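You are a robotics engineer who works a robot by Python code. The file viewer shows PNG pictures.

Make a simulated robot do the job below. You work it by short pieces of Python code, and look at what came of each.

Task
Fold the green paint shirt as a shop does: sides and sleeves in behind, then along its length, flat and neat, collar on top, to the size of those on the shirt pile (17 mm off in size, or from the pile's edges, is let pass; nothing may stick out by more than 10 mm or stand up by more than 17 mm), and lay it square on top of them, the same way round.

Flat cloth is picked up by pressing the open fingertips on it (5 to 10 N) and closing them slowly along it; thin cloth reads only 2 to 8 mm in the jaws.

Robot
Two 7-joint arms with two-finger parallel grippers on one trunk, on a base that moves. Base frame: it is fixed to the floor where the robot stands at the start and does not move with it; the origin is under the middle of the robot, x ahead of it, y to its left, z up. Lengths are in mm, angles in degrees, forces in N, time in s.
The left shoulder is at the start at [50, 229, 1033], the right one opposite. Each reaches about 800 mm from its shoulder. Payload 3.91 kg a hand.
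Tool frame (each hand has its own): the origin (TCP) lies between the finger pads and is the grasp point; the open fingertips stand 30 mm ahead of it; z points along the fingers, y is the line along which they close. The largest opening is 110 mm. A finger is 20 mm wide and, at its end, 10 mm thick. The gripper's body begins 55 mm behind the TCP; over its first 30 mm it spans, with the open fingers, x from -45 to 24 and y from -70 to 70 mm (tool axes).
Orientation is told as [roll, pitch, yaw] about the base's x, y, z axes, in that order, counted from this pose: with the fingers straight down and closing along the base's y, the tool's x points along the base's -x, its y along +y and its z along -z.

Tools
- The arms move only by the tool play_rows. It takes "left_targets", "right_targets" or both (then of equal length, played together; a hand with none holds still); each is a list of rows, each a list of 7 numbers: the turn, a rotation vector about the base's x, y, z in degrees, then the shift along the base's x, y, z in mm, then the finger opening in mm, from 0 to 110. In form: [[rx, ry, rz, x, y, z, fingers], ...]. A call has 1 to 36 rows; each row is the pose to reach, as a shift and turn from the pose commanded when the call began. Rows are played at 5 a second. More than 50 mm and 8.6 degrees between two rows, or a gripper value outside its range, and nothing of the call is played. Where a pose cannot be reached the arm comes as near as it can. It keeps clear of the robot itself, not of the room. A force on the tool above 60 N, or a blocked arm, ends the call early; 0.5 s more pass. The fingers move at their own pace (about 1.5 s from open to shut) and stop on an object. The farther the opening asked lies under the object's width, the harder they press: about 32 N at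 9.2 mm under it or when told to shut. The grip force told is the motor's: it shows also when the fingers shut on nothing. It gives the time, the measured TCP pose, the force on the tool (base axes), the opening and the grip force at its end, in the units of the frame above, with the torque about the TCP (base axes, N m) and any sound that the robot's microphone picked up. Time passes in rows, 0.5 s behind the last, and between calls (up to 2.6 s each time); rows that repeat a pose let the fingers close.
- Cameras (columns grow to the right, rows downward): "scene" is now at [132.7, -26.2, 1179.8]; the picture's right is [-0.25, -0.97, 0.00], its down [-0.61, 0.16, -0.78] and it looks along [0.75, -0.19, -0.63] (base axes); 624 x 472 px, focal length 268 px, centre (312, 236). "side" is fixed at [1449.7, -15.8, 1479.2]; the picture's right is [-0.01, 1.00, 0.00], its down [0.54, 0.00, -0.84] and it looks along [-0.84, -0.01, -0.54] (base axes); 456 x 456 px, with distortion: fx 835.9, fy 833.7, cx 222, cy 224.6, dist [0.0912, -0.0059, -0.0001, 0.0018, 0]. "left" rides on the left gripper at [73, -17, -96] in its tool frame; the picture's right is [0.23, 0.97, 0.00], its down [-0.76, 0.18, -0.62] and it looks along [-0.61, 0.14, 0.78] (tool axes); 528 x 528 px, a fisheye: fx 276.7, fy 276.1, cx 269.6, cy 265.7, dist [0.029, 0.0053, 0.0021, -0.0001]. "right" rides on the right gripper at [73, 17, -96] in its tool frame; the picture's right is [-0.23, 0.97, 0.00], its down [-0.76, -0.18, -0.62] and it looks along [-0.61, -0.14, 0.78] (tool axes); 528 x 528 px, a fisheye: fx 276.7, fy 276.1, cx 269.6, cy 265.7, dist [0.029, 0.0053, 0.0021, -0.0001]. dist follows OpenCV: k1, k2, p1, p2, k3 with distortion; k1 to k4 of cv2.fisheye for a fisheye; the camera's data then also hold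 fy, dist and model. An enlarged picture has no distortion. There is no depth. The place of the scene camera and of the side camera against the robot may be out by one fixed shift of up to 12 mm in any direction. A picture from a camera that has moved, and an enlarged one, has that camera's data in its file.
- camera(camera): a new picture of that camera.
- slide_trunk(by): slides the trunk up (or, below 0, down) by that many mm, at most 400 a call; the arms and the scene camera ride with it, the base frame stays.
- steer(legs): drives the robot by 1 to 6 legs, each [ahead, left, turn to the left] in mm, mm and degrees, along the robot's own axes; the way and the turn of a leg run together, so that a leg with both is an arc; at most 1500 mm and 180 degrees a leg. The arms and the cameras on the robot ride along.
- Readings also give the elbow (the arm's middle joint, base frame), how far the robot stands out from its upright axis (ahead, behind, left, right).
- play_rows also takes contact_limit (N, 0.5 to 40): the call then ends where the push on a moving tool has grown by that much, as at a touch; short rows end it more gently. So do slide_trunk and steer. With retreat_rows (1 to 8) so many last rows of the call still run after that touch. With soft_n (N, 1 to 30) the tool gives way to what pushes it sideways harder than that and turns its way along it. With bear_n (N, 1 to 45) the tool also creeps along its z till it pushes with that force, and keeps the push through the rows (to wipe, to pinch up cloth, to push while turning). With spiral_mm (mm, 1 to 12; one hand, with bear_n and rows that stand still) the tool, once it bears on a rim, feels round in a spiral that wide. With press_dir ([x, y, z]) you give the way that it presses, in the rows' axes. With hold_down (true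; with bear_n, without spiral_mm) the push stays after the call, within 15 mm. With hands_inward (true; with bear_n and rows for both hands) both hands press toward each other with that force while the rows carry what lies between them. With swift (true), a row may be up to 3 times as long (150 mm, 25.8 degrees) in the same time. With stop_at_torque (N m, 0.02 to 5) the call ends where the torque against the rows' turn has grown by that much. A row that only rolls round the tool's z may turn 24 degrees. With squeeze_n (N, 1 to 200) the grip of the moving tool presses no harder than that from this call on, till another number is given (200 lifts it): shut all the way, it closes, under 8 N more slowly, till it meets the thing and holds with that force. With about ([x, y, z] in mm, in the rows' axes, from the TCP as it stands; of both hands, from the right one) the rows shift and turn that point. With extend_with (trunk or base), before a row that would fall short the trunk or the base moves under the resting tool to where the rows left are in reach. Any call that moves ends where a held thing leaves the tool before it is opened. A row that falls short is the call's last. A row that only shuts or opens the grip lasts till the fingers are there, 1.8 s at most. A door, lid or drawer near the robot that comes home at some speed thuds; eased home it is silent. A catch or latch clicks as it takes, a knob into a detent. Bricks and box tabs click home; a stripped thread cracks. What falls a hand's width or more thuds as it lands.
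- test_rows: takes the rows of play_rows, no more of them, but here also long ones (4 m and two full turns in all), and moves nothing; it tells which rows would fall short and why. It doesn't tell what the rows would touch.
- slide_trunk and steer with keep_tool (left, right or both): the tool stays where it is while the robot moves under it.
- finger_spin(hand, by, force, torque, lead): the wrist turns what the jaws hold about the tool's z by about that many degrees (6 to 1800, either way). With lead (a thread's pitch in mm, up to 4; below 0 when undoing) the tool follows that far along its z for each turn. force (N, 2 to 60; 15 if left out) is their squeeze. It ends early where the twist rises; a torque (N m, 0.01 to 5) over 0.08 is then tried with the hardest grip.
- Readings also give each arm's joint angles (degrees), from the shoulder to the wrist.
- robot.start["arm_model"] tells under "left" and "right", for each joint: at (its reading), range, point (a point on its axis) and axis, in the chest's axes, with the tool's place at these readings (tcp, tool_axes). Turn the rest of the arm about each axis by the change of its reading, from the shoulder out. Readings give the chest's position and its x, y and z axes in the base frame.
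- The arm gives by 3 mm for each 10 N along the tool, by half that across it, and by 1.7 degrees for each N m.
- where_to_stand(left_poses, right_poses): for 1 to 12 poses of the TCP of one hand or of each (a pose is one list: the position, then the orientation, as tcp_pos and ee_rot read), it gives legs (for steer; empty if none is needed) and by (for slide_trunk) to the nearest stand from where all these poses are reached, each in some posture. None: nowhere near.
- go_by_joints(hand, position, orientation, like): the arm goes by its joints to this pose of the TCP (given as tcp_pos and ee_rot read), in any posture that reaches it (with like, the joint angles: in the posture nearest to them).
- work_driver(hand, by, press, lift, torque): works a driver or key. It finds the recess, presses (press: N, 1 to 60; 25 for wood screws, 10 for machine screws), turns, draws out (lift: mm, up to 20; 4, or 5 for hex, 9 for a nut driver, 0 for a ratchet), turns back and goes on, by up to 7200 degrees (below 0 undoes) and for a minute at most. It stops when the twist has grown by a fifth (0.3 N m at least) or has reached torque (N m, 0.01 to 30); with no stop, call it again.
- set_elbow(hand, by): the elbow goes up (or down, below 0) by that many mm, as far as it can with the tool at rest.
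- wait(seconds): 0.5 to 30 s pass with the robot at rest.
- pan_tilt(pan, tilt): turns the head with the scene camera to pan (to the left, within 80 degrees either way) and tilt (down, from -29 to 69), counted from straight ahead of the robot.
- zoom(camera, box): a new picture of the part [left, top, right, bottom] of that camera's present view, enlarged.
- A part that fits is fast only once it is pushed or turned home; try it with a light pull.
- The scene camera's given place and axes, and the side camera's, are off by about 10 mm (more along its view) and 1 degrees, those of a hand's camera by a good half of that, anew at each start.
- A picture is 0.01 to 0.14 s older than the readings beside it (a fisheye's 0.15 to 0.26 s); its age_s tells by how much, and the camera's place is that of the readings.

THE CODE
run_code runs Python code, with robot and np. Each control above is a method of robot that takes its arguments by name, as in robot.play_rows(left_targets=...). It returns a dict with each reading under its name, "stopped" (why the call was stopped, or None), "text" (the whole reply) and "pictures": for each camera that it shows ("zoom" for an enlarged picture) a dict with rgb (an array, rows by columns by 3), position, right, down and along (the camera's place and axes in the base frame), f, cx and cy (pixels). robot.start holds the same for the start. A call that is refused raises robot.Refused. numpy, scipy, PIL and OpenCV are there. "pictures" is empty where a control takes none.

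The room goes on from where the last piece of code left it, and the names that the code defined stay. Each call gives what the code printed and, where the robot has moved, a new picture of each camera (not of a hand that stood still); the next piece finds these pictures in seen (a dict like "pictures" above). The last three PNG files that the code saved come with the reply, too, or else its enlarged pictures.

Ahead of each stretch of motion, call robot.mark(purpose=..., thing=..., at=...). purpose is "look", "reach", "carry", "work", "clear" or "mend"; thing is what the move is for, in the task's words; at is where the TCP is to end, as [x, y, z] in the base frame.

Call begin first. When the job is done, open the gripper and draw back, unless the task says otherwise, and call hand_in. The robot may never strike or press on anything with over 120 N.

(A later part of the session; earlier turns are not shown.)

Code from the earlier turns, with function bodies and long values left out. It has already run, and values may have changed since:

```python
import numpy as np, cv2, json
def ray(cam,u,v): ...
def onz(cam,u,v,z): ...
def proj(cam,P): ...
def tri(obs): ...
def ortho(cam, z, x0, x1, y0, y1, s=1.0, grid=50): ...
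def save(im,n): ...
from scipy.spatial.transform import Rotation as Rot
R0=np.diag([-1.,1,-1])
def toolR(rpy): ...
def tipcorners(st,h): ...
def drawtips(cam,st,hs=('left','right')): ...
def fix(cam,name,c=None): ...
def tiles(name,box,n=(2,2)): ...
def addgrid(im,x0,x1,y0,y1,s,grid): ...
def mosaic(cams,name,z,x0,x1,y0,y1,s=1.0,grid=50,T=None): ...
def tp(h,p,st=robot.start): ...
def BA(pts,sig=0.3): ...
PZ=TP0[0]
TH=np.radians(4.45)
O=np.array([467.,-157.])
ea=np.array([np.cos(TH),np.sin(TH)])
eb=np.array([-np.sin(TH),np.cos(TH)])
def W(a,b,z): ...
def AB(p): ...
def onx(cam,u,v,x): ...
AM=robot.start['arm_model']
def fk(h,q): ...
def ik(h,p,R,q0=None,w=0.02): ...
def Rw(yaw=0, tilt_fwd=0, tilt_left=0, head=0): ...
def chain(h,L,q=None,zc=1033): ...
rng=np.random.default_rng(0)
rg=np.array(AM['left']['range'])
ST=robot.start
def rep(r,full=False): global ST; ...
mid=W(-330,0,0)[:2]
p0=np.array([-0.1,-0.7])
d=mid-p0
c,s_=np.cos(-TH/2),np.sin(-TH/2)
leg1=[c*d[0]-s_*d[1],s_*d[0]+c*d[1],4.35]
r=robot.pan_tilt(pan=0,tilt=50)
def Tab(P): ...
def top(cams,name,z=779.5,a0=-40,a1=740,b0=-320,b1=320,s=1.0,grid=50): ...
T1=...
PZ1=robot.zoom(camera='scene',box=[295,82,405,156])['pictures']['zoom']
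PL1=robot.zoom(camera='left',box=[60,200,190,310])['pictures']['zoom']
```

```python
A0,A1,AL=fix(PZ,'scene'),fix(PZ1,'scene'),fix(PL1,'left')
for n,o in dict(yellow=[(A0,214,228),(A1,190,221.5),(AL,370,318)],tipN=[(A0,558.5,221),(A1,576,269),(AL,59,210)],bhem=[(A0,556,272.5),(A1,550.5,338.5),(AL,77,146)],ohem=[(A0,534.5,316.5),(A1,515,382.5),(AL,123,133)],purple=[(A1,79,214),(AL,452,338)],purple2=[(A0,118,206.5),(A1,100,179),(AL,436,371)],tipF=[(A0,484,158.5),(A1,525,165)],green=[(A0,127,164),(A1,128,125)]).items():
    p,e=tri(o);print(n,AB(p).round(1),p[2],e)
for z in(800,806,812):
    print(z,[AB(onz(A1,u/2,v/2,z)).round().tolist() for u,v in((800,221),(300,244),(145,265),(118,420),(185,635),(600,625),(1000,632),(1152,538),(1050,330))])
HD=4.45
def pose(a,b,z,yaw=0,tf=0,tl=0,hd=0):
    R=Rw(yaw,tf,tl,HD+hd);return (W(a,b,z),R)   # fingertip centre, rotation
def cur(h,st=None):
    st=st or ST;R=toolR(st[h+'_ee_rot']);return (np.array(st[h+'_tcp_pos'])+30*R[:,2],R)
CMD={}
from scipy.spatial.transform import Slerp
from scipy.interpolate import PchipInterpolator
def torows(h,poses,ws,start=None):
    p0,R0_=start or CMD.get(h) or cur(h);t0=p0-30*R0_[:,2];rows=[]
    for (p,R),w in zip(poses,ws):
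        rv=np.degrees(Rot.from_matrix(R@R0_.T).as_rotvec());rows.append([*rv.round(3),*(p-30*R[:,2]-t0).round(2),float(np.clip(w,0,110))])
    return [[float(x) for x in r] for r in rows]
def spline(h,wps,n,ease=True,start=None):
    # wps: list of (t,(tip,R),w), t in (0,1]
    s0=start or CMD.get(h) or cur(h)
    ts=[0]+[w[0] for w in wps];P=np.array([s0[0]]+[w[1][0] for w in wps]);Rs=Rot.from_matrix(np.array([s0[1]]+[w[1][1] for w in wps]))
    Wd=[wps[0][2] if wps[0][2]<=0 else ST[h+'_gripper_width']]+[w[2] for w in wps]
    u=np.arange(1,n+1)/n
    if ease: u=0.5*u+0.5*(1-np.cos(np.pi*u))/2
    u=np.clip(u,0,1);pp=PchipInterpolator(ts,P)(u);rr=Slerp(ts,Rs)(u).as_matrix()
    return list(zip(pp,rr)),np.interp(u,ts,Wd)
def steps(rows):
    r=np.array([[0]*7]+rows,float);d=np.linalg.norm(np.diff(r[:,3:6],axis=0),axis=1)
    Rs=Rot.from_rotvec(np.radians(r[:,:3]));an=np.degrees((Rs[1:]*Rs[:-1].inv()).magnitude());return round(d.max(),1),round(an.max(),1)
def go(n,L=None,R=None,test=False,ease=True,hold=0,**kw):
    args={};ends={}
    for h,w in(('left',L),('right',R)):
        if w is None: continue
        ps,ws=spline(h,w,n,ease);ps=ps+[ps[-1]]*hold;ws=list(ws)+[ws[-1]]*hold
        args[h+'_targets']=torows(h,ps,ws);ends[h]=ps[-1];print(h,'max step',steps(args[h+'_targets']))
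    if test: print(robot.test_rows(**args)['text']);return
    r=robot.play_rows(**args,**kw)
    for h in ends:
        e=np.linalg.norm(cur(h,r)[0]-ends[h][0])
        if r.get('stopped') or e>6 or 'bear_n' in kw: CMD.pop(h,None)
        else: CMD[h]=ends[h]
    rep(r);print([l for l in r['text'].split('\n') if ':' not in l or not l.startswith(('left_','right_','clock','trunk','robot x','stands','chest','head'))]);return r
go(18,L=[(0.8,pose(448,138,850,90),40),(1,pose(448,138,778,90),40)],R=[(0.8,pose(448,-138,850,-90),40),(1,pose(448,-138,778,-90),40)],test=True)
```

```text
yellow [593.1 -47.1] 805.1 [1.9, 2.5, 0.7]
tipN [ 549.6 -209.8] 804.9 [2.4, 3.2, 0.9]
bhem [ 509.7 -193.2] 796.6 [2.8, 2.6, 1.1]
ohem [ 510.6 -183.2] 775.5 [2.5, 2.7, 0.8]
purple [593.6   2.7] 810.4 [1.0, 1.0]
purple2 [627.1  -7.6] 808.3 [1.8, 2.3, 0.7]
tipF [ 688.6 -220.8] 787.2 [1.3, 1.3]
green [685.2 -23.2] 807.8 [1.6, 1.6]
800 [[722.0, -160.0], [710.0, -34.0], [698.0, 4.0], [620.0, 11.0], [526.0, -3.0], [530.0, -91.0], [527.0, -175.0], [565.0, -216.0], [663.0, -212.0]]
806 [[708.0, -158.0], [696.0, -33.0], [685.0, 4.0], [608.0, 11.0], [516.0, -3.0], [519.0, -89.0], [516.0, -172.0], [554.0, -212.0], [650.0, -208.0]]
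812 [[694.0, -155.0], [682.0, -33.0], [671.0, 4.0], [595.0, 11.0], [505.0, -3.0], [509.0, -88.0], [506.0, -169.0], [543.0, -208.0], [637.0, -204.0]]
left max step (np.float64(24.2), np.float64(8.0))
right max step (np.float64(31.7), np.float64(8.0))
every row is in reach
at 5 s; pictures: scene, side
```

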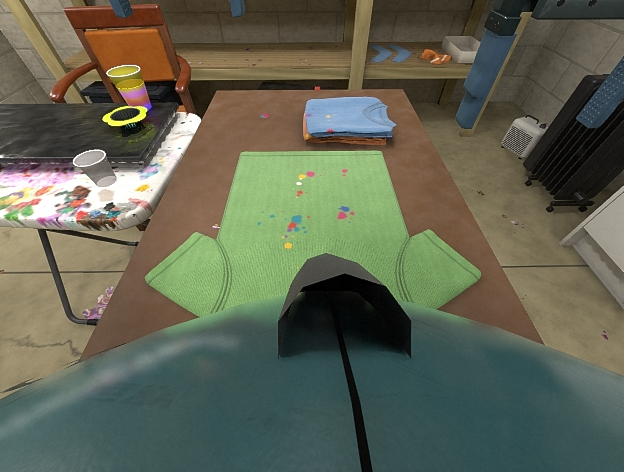

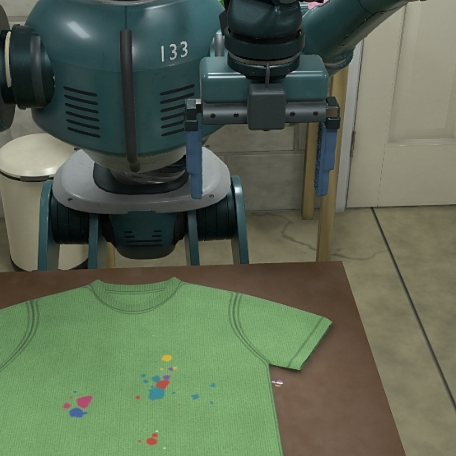

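```python
robot.mark(purpose='reach',thing='green paint shirt (hem corners)',at=W(448,138,808).tolist())
r=go(17,L=[(0.82,pose(448,138,855,90),40),(1,pose(448,138,795,90),40)],R=[(0.82,pose(448,-138,855,-90),40),(1,pose(448,-138,795,-90),40)])
def hz(h,box=[110,60,430,330]): return robot.zoom(camera=h,box=box)['pictures']['zoom']
def mark_tips(im,h,a0,a1,b0,b1,s,st=None):
    for c in tipcorners(st or ST,h):
        q=np.array([AB(p) for p in c]);cv2.polylines(im,[np.round(np.stack([(b1-q[:,1])*s,(a1-q[:,0])*s],1)).astype(np.int32)],True,(255,0,0),1)
    return im
ims=[]
for h,b in(('left',138),('right',-138)):
    ims.append(mark_tips(top([hz(h)],h,779,380,520,b-70,b+70,4,20),h,380,520,b-70,b+70,4))
save(np.hstack(ims),'a.png')
```

```text
left max step (np.float64(24.6), np.float64(8.3))
right max step (np.float64(32.8), np.float64(8.3))
stopped None | base [278.9, -170.6, 4.2] chest z 1032.8 clock 8.5
  left tip ab [448.3 137.7] z 795.4 rot [0.1, -0.1, 94.5] F [0.0, 0.1, 0.0] w 40.6 g 0.1 q [99, 6, -126, 37, -56, 78, -65]
  right tip ab [ 447.7 -137.6] z 795.2 rot [-0.2, 0.1, -85.4] F [0.3, -0.1, 0.2] w 40.6 g 0.1 q [97, 6, -119, 36, -63, 80, -66]
["left joints allow a turn about the tool's z of: [110.0, -240.0]", "right joints allow a turn about the tool's z of: [240.0, -110.0]"]
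at 8 s; pictures: scene, right, left, side, a.png
```

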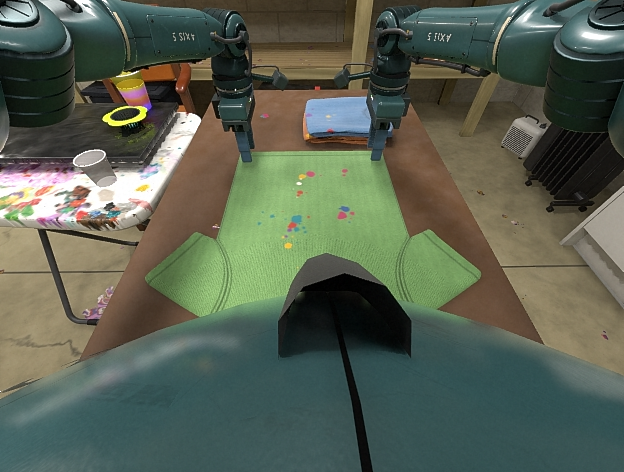

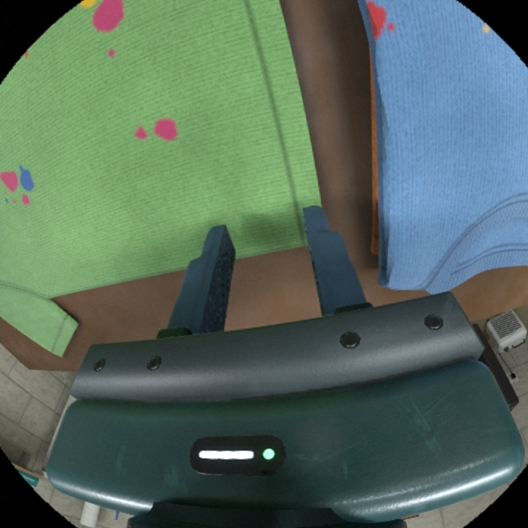

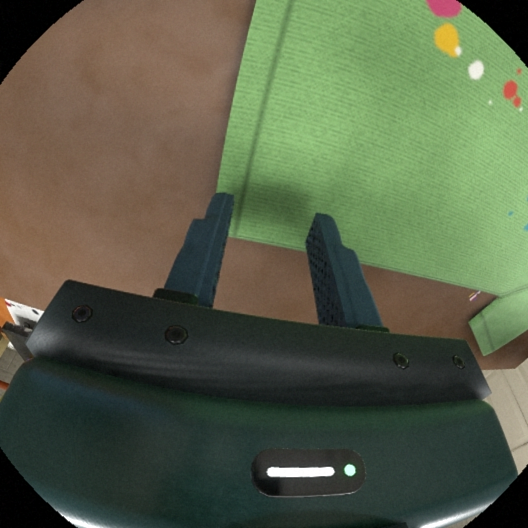

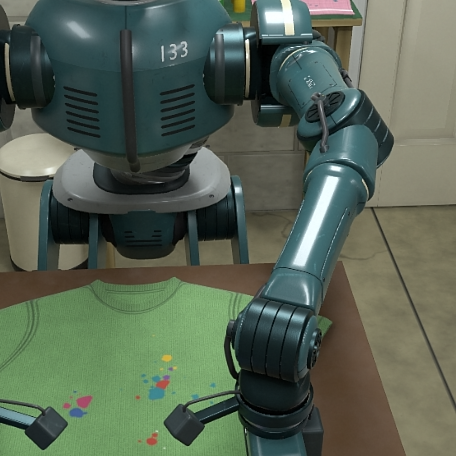

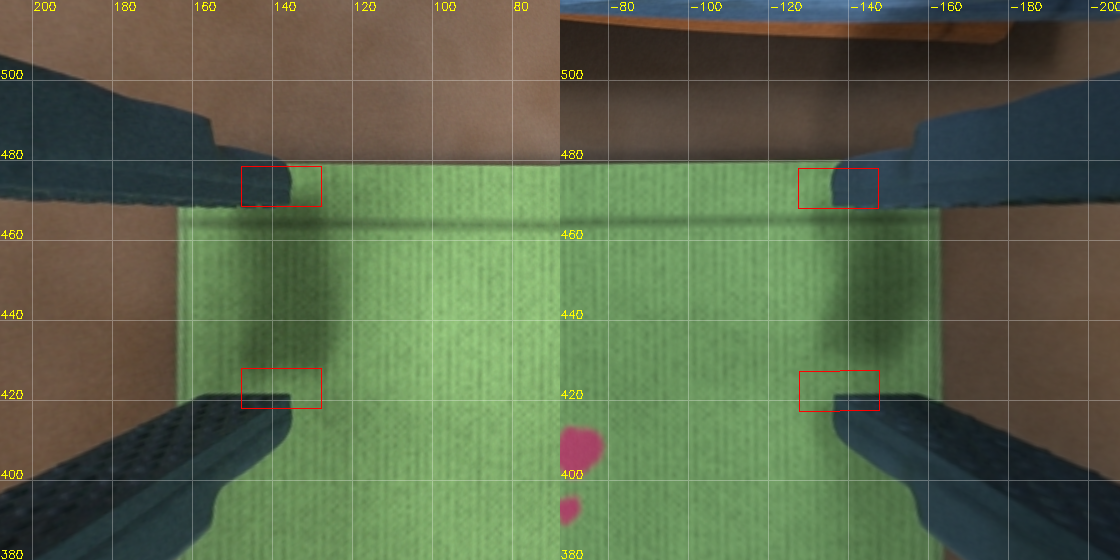

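```python
r=go(5,L=[(1,pose(448,138,772,90),40)],R=[(1,pose(448,-138,772,-90),40)],ease=False,contact_limit=3)
def pinch(hs,w0,n=10,force=7,pre=4,post=3,shift=None):
    ws=[w0]*pre+list(np.linspace(w0,0,n+1)[1:])+[0]*post
    fr=[0]*pre+list(np.linspace(0,1,n+1)[1:])+[1]*post
    args={h+'_targets':[[0,0,0,*(np.array((shift or {}).get(h,[0,0,0]),float)*f).tolist(),float(w)] for w,f in zip(ws,fr)] for h in hs}
    r=robot.play_rows(**args,bear_n=force)
    for h in hs: CMD.pop(h,None)
    rep(r);print([l for l in r['text'].split('\n') if not l.startswith(('left','right','clock','trunk','robot x','stands','chest','head'))]);return r
r=pinch(['left','right'],40)
za=hz('left',[150,100,390,340]);zb=hz('right',[150,100,390,340])
save(np.hstack([za['rgb'],zb['rgb']]),'a.png')
```

```text
left max step (np.float64(4.6), np.float64(0.0))
right max step (np.float64(4.6), np.float64(0.0))
stopped stopped in row 5 (left hand): the force on the tool changed by as much as was asked; the commanded pose now lies on the row's line, as far along as the tool got | base [278.9, -170.6, 4.2] chest z 1032.7 clock 10.1
  left tip ab [448.2 138.3] z 779.7 rot [0.1, -0.1, 94.5] F [-0.3, 0.4, 2.0] w 40.6 g 0.0 q [97, 6, -126, 36, -57, 76, -66]
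  right tip ab [ 447.7 -138.2] z 778.5 rot [-0.2, 0.1, -85.3] F [0.3, -0.1, 0.2] w 40.6 g 0.0 q [95, 6, -119, 35, -63, 79, -66]
["left joints allow a turn about the tool's z of: [110.0, -240.0]", "right joints allow a turn about the tool's z of: [240.0, -110.0]", "stopped in row 5 (left hand): the force on the tool changed by as much as was asked; the commanded pose now lies on the row's line, as far along as the tool got"]
stopped None | base [278.9, -170.6, 4.2] chest z 1033.2 clock 18.7
  left tip ab [447.9 137.6] z 779.3 rot [0.0, 0.2, 94.4] F [-0.1, 0.0, 6.1] w 4.7 g 6.6 q [97, 6, -125, 36, -57, 76, -66]
  right tip ab [ 447.5 -138.2] z 776.7 rot [0.3, -0.1, -85.7] F [0.2, 0.0, 8.3] w 5.1 g 7.3 q [95, 6, -119, 36, -64, 78, -65]
[]
at 19 s; pictures: scene, right, left, side, a.png
```

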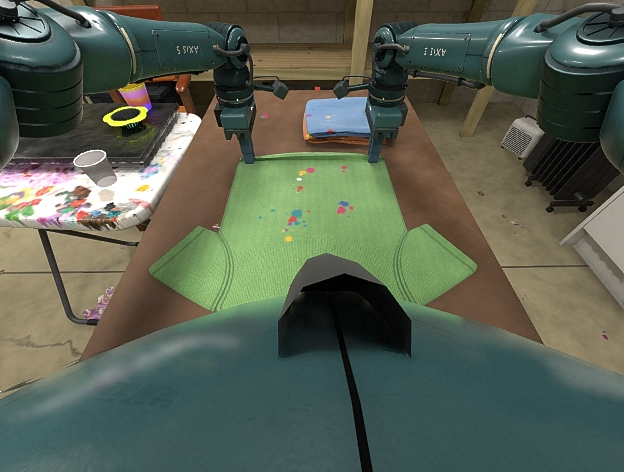

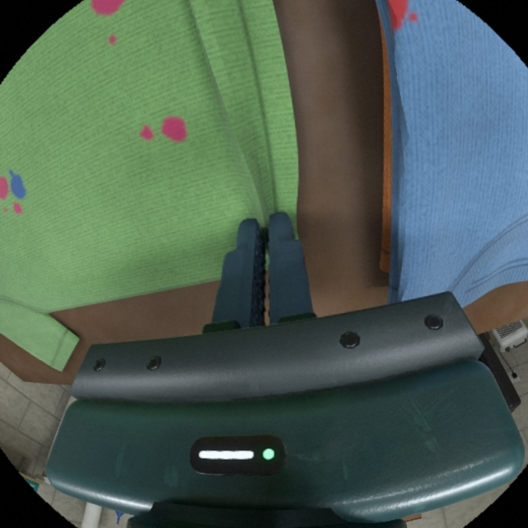

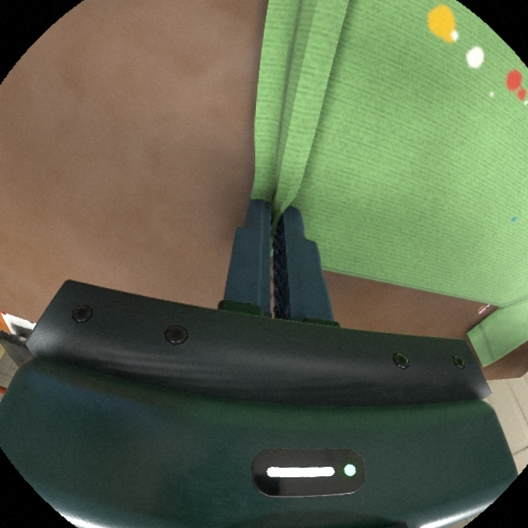

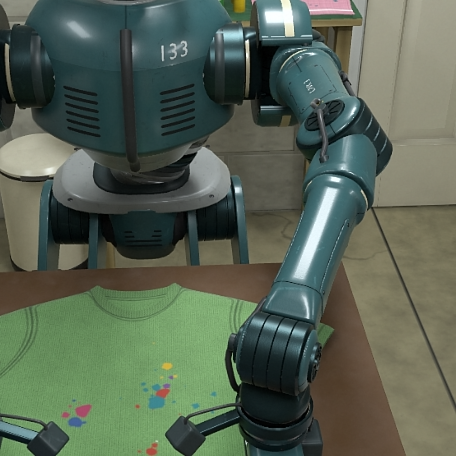

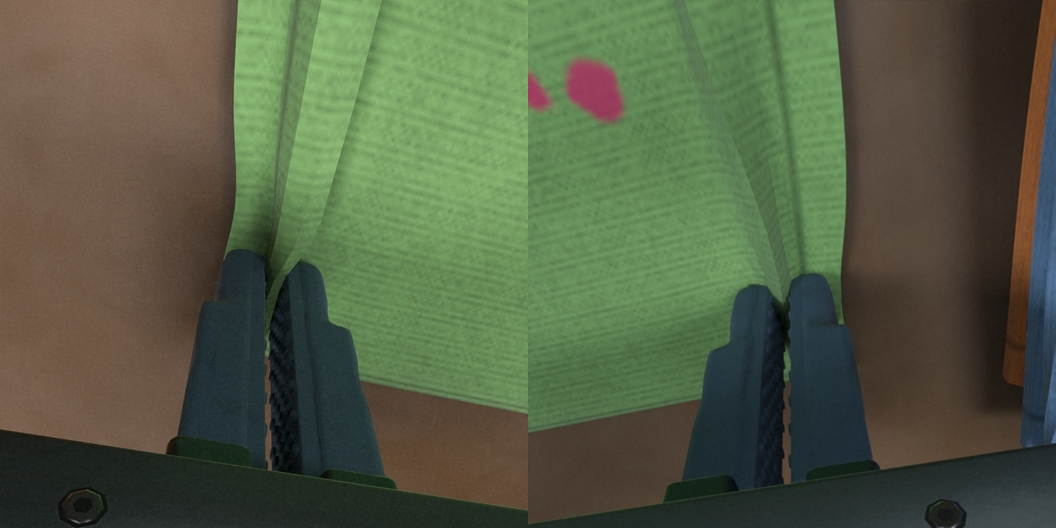

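```python
robot.mark(purpose='work',thing='green paint shirt (lift to turn it over)',at=W(455,0,1195).tolist())
r=go(7,L=[(0.3,pose(448,137.5,805,90,0),0),(1,pose(446,137,900,90,15),0)],R=[(0.3,pose(448,-137.5,803,-90,0),0),(1,pose(446,-137,898,-90,15),0)])
za=hz('left',[100,40,440,380]);zb=hz('right',[100,40,440,380])
save(np.hstack([za['rgb'],zb['rgb']]),'a.png')
save(robot.zoom(camera='scene',box=[140,60,490,325])['pictures']['zoom']['rgb'],'b.png')
```

```text
left max step (np.float64(23.6), np.float64(3.9))
right max step (np.float64(23.5), np.float64(3.9))
stopped None | base [278.9, -170.6, 4.2] chest z 1032.9 clock 20.6
  left tip ab [445.  137.3] z 895.5 rot [-14.8, -0.3, 94.6] F [0.0, 0.1, -0.2] w 4.3 g 6.3 q [116, 16, -125, 64, -65, 67, -50]
  right tip ab [ 445.7 -136.4] z 893.4 rot [14.6, 0.1, -85.4] F [0.1, 0.2, -0.3] w 4.7 g 6.5 q [112, 18, -118, 63, -71, 71, -50]
["left joints allow a turn about the tool's z of: [120.0, -230.0]", "right joints allow a turn about the tool's z of: [230.0, -120.0]"]
at 21 s; pictures: scene, right, left, side, a.png, b.png
```

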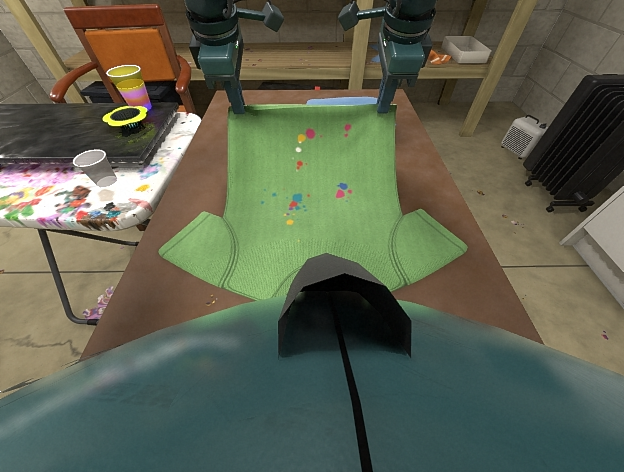

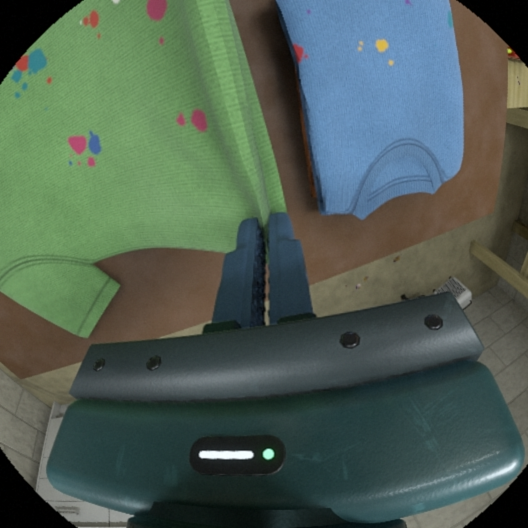

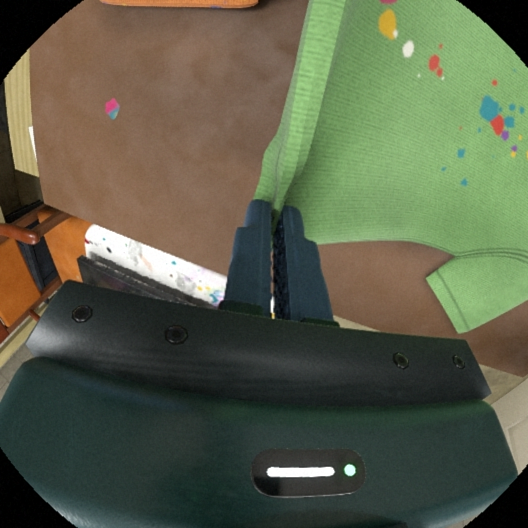

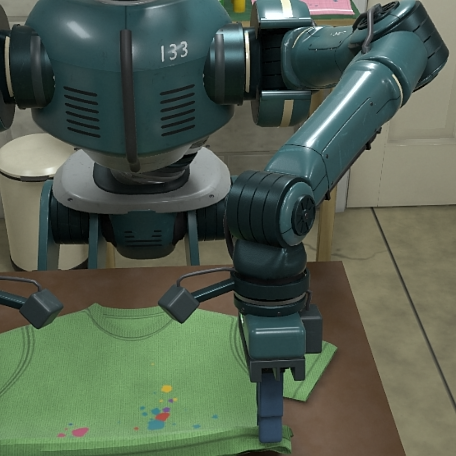

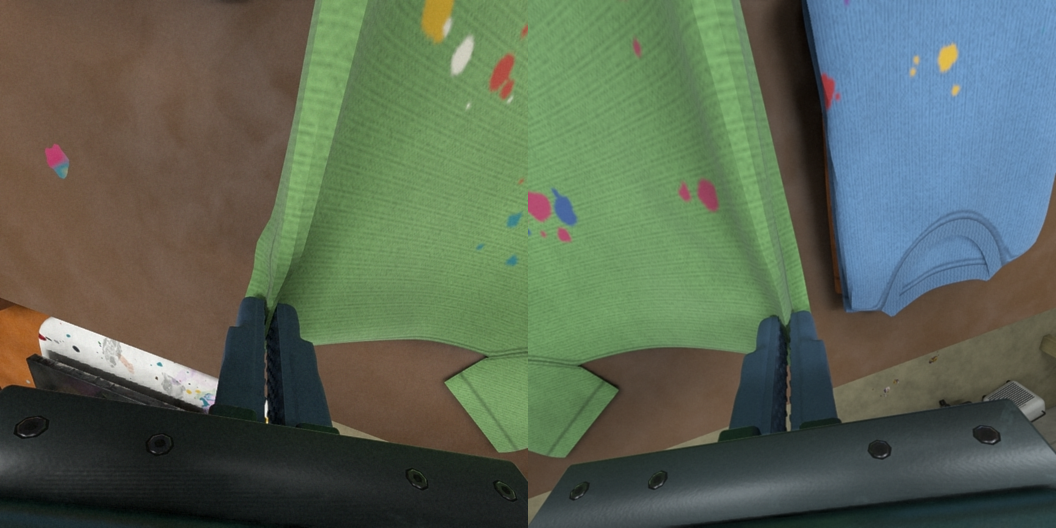

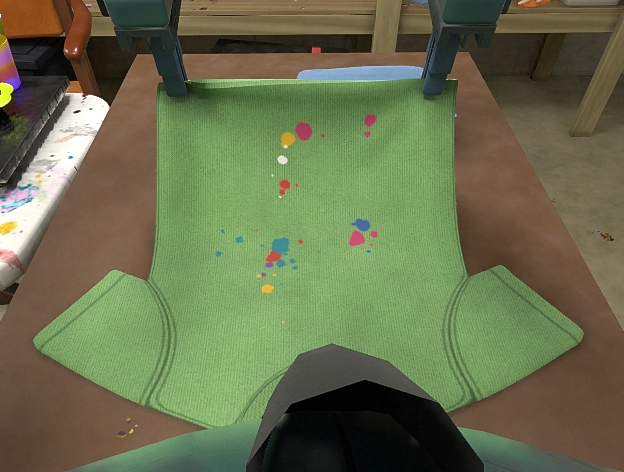

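```python
PR2=robot.zoom(camera='right',box=[270,0,490,235])['pictures']['zoom']
save(top([PR2],'right',806,480,730,-240,40,3,20),'a.png')
def sidev(cams,name,b,a0,a1,z0,z1,s=2,grid=20):
    # plane b=const ; picture: up=z, left=+a
    def T(P):
        Q=np.zeros_like(P);Q[:,:2]=O+P[:,1:2]*ea+b*eb;Q[:,2]=P[:,0];return Q
    return mosaic(cams,name,0,z0,z1,a0,a1,s,grid,T=T)
tl_=[robot.zoom(camera='left',box=[240,140,528,360])['pictures']['zoom']];tr_=[robot.zoom(camera='right',box=[0,150,300,370])['pictures']['zoom']]
save(np.vstack([sidev(tl_,'left',163,200,500,760,930,3),sidev(tr_,'right',-163,200,500,760,930,3)]),'b.png')
```

```text
at 21 s; pictures: a.png, b.png
```

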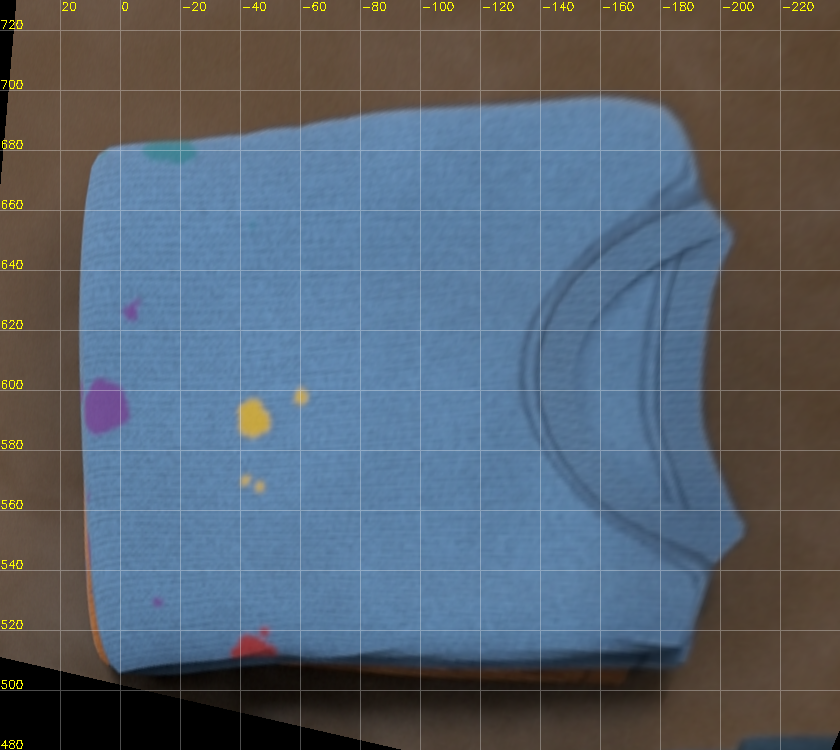

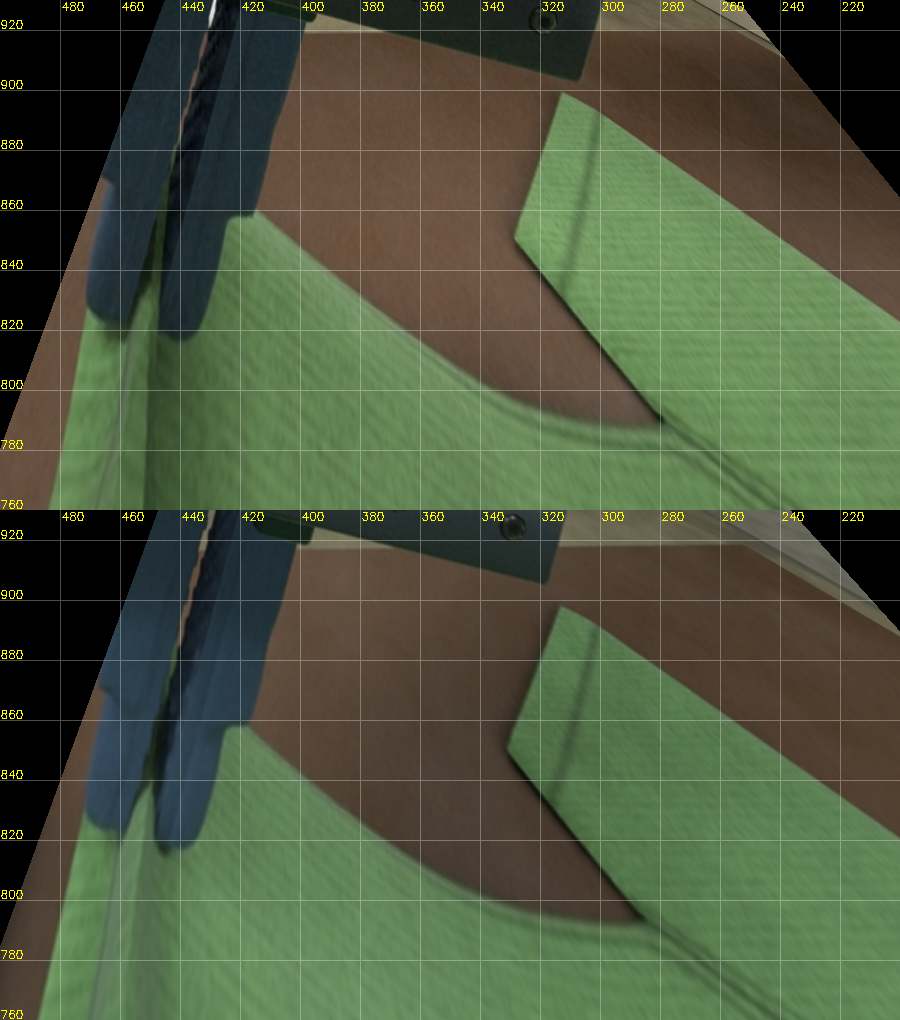

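```python
Lw=[(0.5,pose(452,137,1045,90,45),0),(1,pose(460,137,1190,90,72),0)];Rw_=[(0.5,pose(452,-137,1043,-90,45),0),(1,pose(460,-137,1188,-90,72),0)]
go(16,L=Lw,R=Rw_,test=True)
r=go(16,L=Lw,R=Rw_)
save(robot.zoom(camera='scene',box=[140,0,490,265])['pictures']['zoom']['rgb'],'b.png')
```

```text
left max step (np.float64(21.5), np.float64(4.8))
right max step (np.float64(21.5), np.float64(4.8))
every row is in reach
left max step (np.float64(21.5), np.float64(4.8))
right max step (np.float64(21.5), np.float64(4.8))
stopped None | base [278.9, -170.6, 4.2] chest z 1033.8 clock 24.6
  left tip ab [459.5 137.7] z 1186.0 rot [-72.1, -0.2, 94.4] F [-0.1, -0.2, -0.3] w 4.3 g 5.1 q [144, 27, -124, 92, -113, 50, -11]
  right tip ab [ 459.7 -137.1] z 1183.5 rot [71.8, -0.1, -85.6] F [0.2, 0.8, -1.5] w 4.3 g 5.3 q [142, 27, -123, 91, -114, 50, -12]
["left joints allow a turn about the tool's z of: [160.0, -230.0]", "right joints allow a turn about the tool's z of: [230.0, -160.0]"]
at 25 s; pictures: scene, right, left, side, b.png
```

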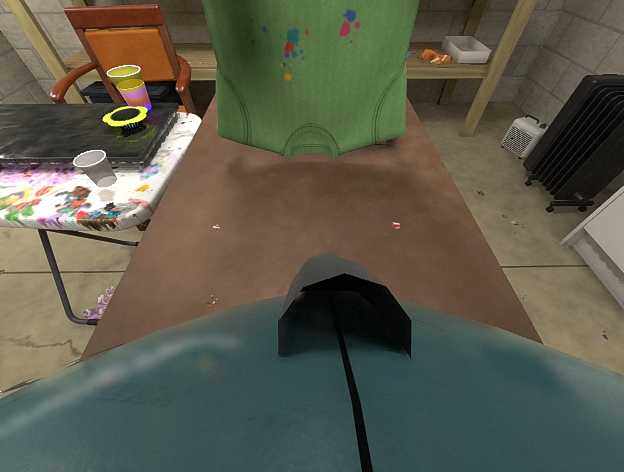

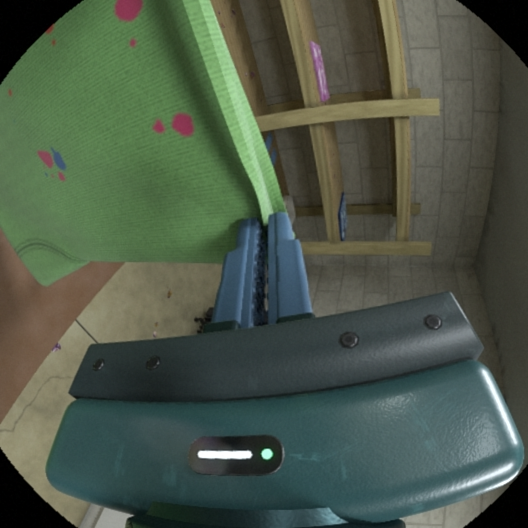

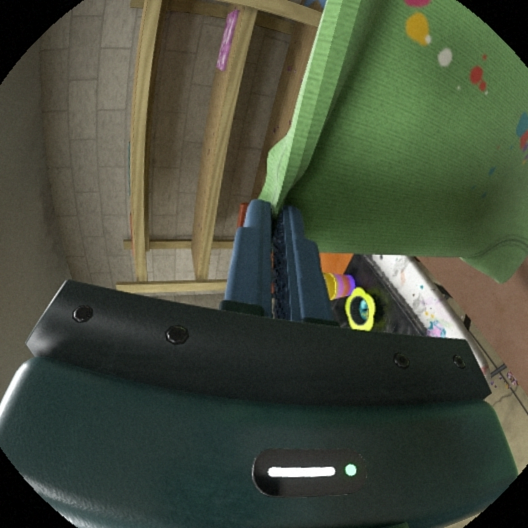

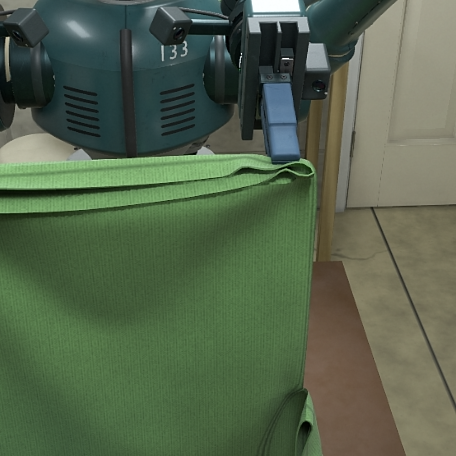

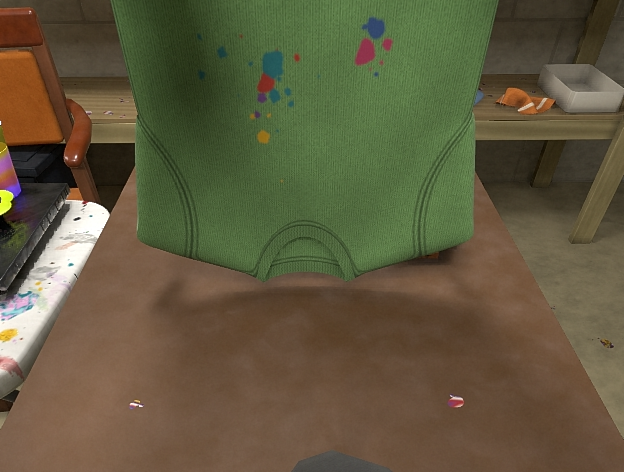

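```python
a_=robot.zoom(camera='side',box=[200,120,340,260])['pictures']['zoom'];b_=robot.zoom(camera='side',box=[240,340,356,456])['pictures']['zoom']
save(np.hstack([a_['rgb'],b_['rgb']]),'a.png')
c_=robot.zoom(camera='left',box=[420,180,528,300])['pictures']['zoom'];d_=robot.zoom(camera='right',box=[0,190,120,310])['pictures']['zoom']
save(np.hstack([c_['rgb'],d_['rgb']]),'b.png')
e_=robot.zoom(camera='scene',box=[200,50,425,190])['pictures']['zoom'];save(e_['rgb'],'c.png')
```

```text
at 27 s; pictures: a.png, b.png, c.png
```

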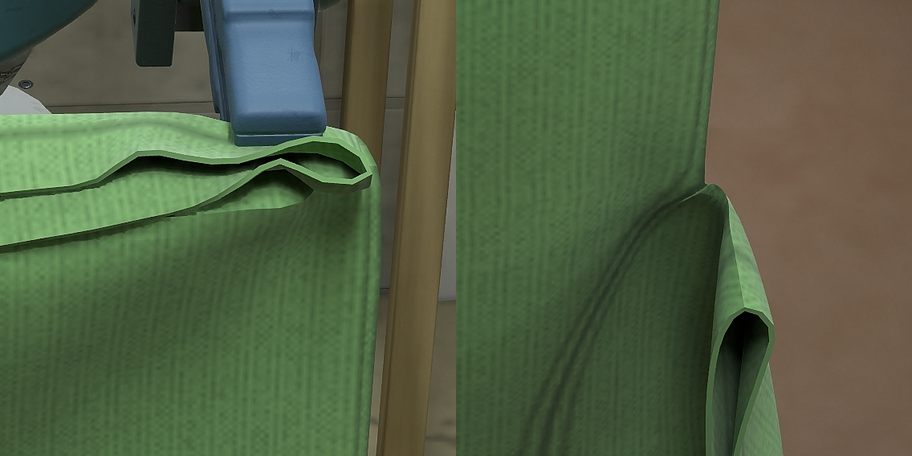

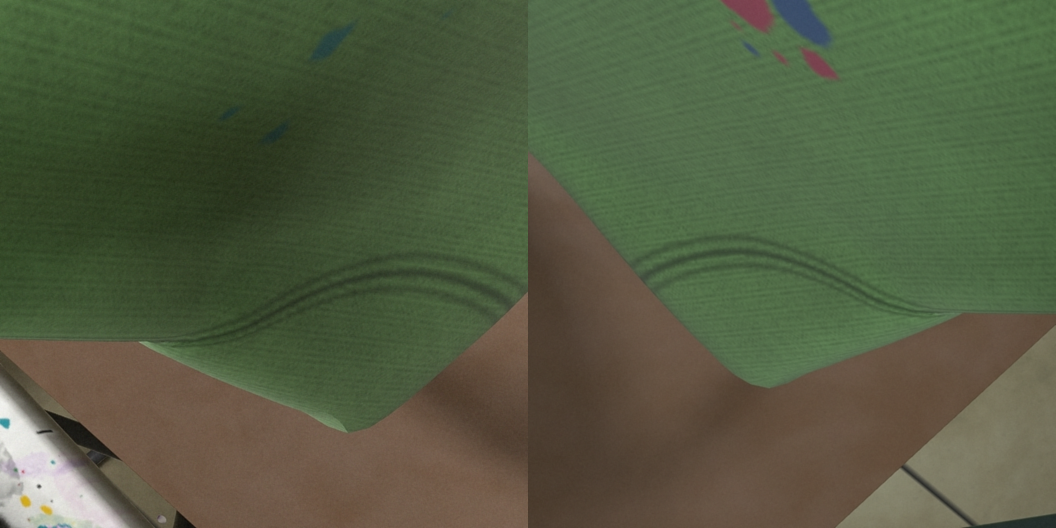

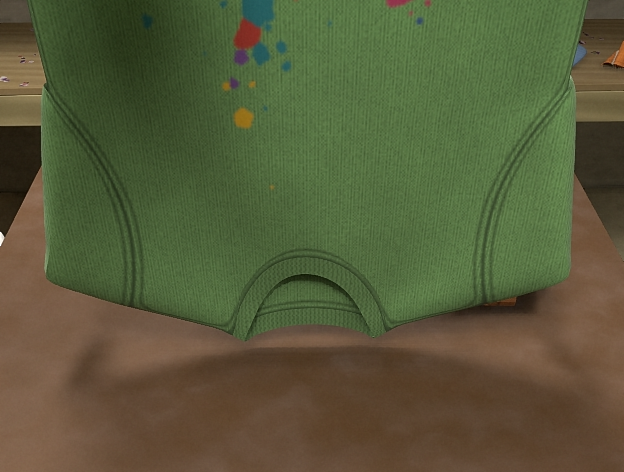

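```python
robot.mark(purpose='work',thing='green paint shirt (lay it face down)',at=W(47,0,812).tolist())
r=robot.steer(legs=[[-150,0,0]],keep_tool='both');CMD.clear();rep(r);print(AB(r['robot x, y, heading']))
def both(path,b=137,yaw=90):
    Lw=[(t,pose(a,b,z+1,yaw,tf),w) for t,a,z,tf,w in path];Rr=[(t,pose(a,-b,z-1,-yaw,tf),w) for t,a,z,tf,w in path];return dict(L=Lw,R=Rr)
path=[(0.10,482,1188,74,0),(0.18,462,1165,72,0),(0.28,410,1125,69,0),(0.47,292,1028,60,0),(0.66,187,928,50,0),(0.83,113,848,40,0),(0.93,80,808,35,0),(1,64,792,32,0)]
go(34,**both(path),test=True)
```

```text
stopped None | base [133.4, -177.8, 4.3] chest z 1033.6 clock 30.5
  left tip ab [461.4 137.4] z 1185.7 rot [-72.1, -0.1, 94.7] F [-0.2, -0.3, -0.1] w 4.3 g 5.1 q [121, 8, -117, 40, -98, 40, -44]
  right tip ab [ 461.2 -136.2] z 1182.8 rot [71.9, -0.3, -85.6] F [0.3, 0.9, -1.8] w 4.3 g 5.2 q [121, 8, -116, 40, -99, 40, -45]
[-334.20819008    5.14642412]
left max step (np.float64(30.1), np.float64(2.1))
right max step (np.float64(30.1), np.float64(2.1))
every row is in reach
at 31 s; pictures: scene, side
```

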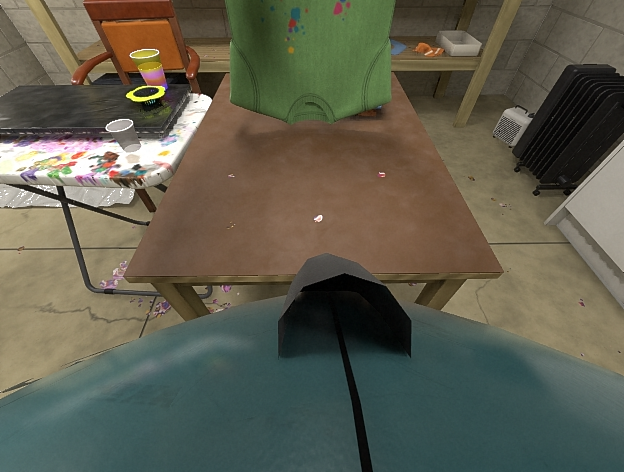

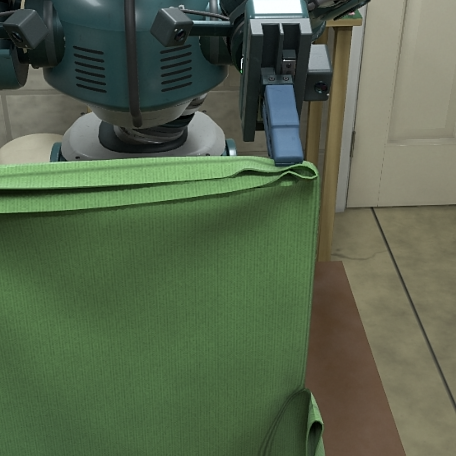

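```python
f_=robot.zoom(camera='scene',box=[220,40,400,150])['pictures']['zoom']
TT={'scene':tiles('scene',[120,120,510,290],(3,2))}
save(top(TT['scene'],'scene',776.5,-40,500,s=1.5),'a.png')
path1=[(0.22,482,1188,74,0),(0.40,462,1165,72,0),(0.60,410,1125,69,0),(1,292,1028,60,0)]
r=go(18,**both(path1))
save(robot.zoom(camera='scene',box=[180,0,450,204])['pictures']['zoom']['rgb'],'b.png')
```

```text
left max step (np.float64(25.4), np.float64(1.5))
right max step (np.float64(25.4), np.float64(1.5))
stopped None | base [133.3, -177.8, 4.3] chest z 1032.8 clock 34.9
  left tip ab [291.2 137.2] z 1029.4 rot [-60.2, 0.1, 94.4] F [0.0, -0.3, 0.0] w 4.3 g 5.3 q [132, 31, -124, 104, -121, 55, -2]
  right tip ab [ 291.3 -137.2] z 1027.8 rot [60.2, -0.1, -85.6] F [-0.1, 0.3, -1.3] w 4.3 g 5.1 q [133, 30, -126, 103, -121, 53, -2]
["left joints allow a turn about the tool's z of: [180.0, -220.0]", "right joints allow a turn about the tool's z of: [220.0, -180.0]"]
at 35 s; pictures: scene, right, left, side, a.png, b.png
```

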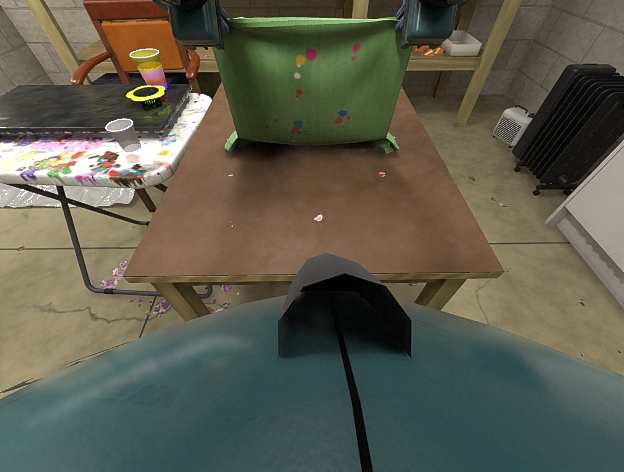

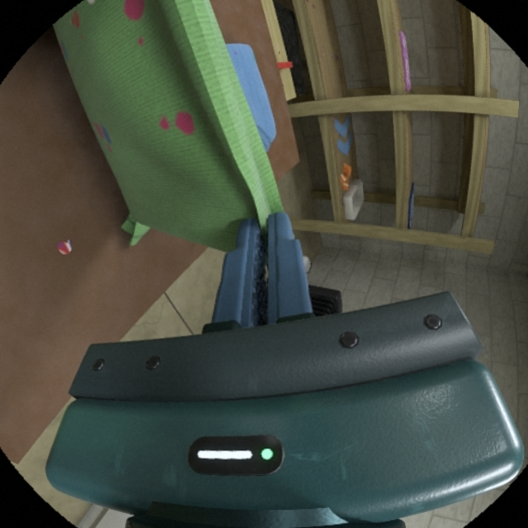

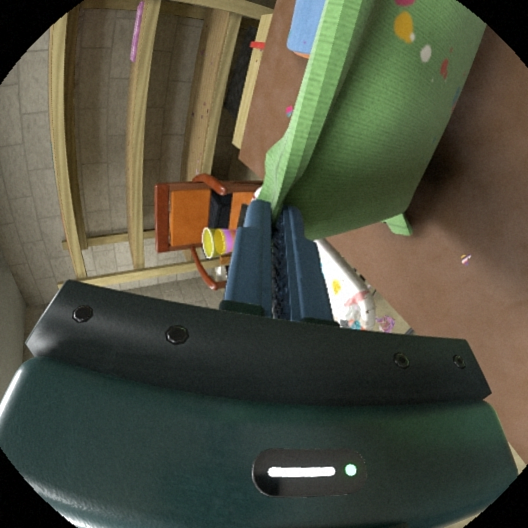

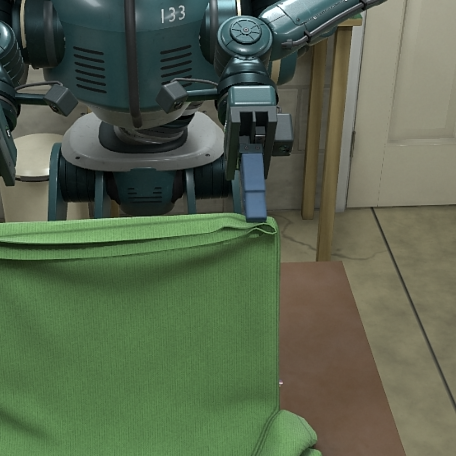

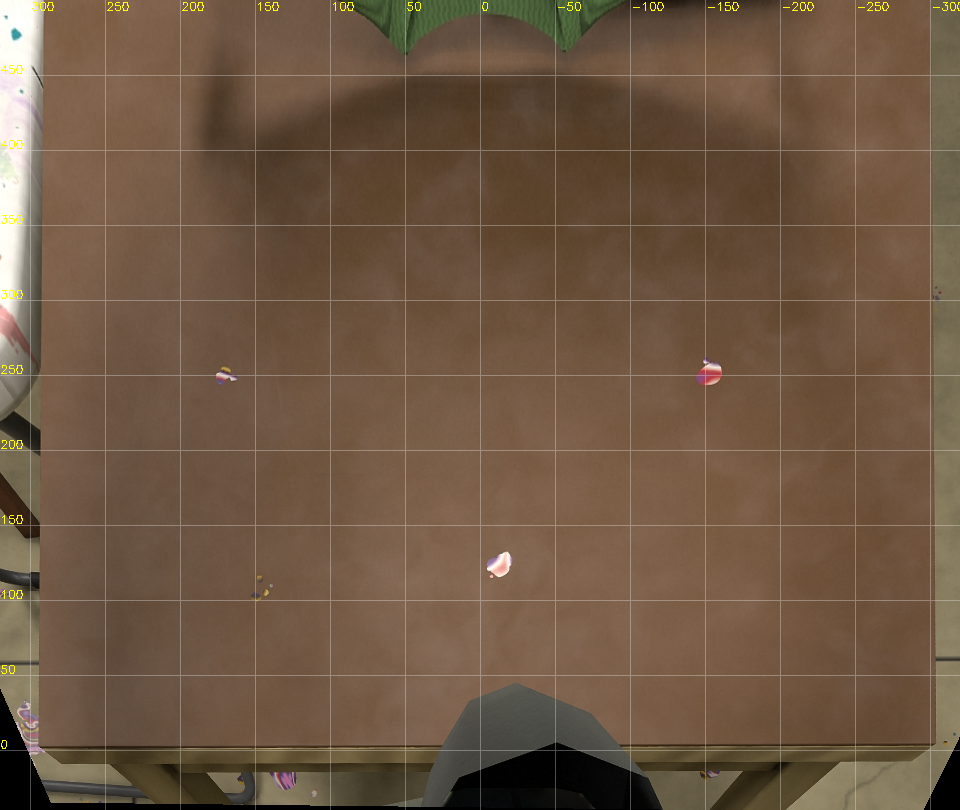

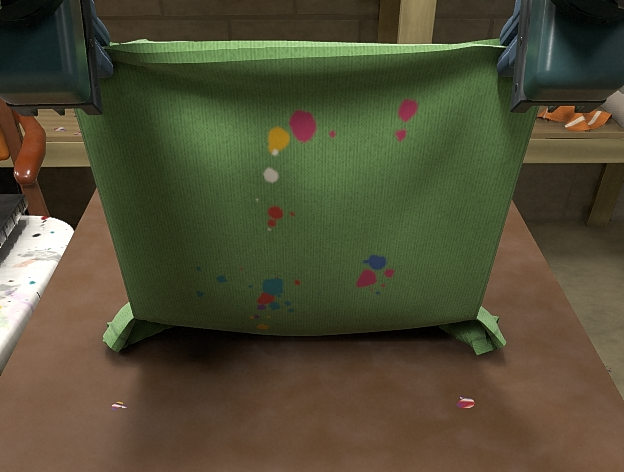

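```python
def Z(c,b): return robot.zoom(camera=c,box=b)['pictures']['zoom']
save(np.hstack([Z('scene',[210,115,270,160])['rgb'],Z('scene',[355,115,415,160])['rgb']]),'a.png')
save(np.hstack([Z('left',[360,185,440,265])['rgb'],Z('right',[100,185,180,265])['rgb']]),'b.png')
save(Z('side',[230,356,330,456])['rgb'],'c.png')
```

```text
at 36 s; pictures: a.png, b.png, c.png
```

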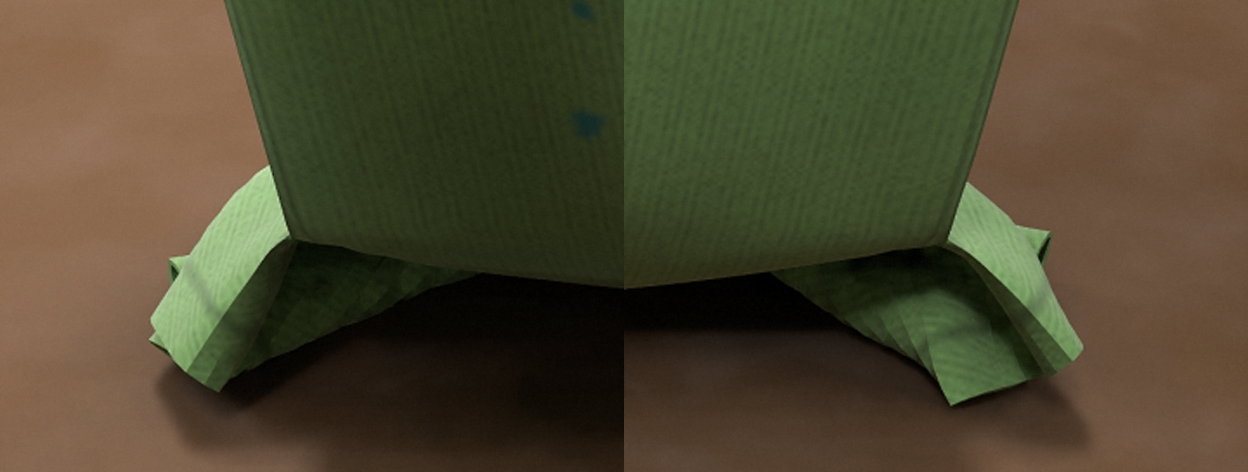

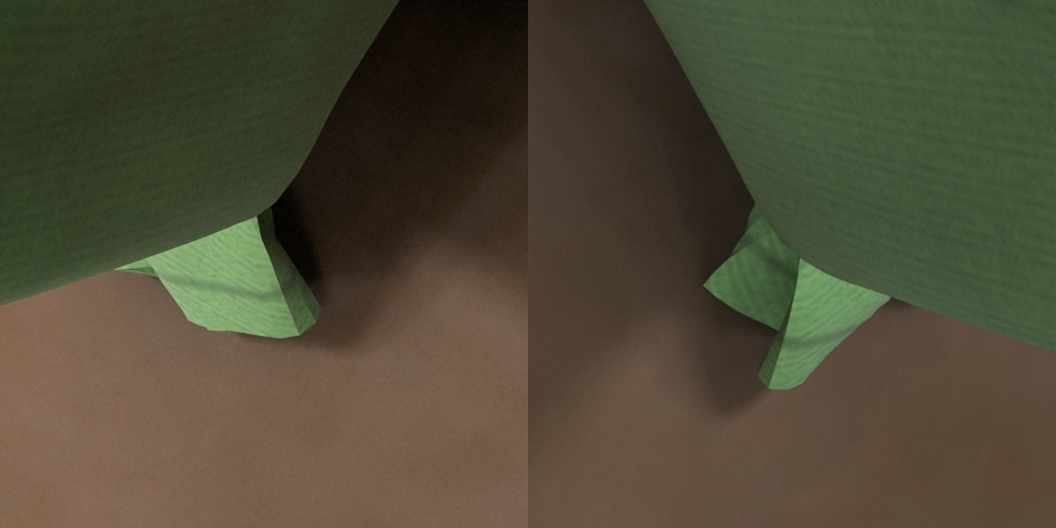

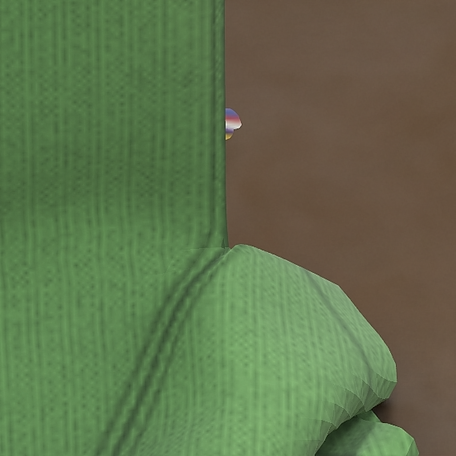

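```python
path2=[(0.42,187,928,50,0),(0.73,113,848,40,0),(0.89,80,808,35,0),(1,62,792,32,0)]
r=go(18,**both(path2))
TT=tiles('scene',[170,90,460,280],(3,2))
save(top(TT,'scene',779,-40,560,s=1.5),'a.png')
save(np.hstack([Z('scene',[200,110,290,178])['rgb'],Z('scene',[335,110,425,178])['rgb']]),'b.png')
```

```text
left max step (np.float64(24.2), np.float64(2.3))
right max step (np.float64(24.2), np.float64(2.3))
stopped None | base [133.3, -177.8, 4.3] chest z 1034.0 clock 39.9
  left tip ab [ 61.6 136.9] z 792.9 rot [-31.9, 0.1, 94.4] F [0.0, -0.1, 0.0] w 3.9 g 5.1 q [114, 35, -128, 139, -128, 69, 23]
  right tip ab [  61.8 -137.1] z 790.6 rot [31.9, -0.1, -85.5] F [0.4, 0.4, -0.1] w 4.3 g 5.0 q [113, 36, -128, 138, -129, 69, 21]
["left joints allow a turn about the tool's z of: [210.0, -200.0]", "right joints allow a turn about the tool's z of: [210.0, -210.0]"]
at 40 s; pictures: scene, right, left, side, a.png, b.png
```

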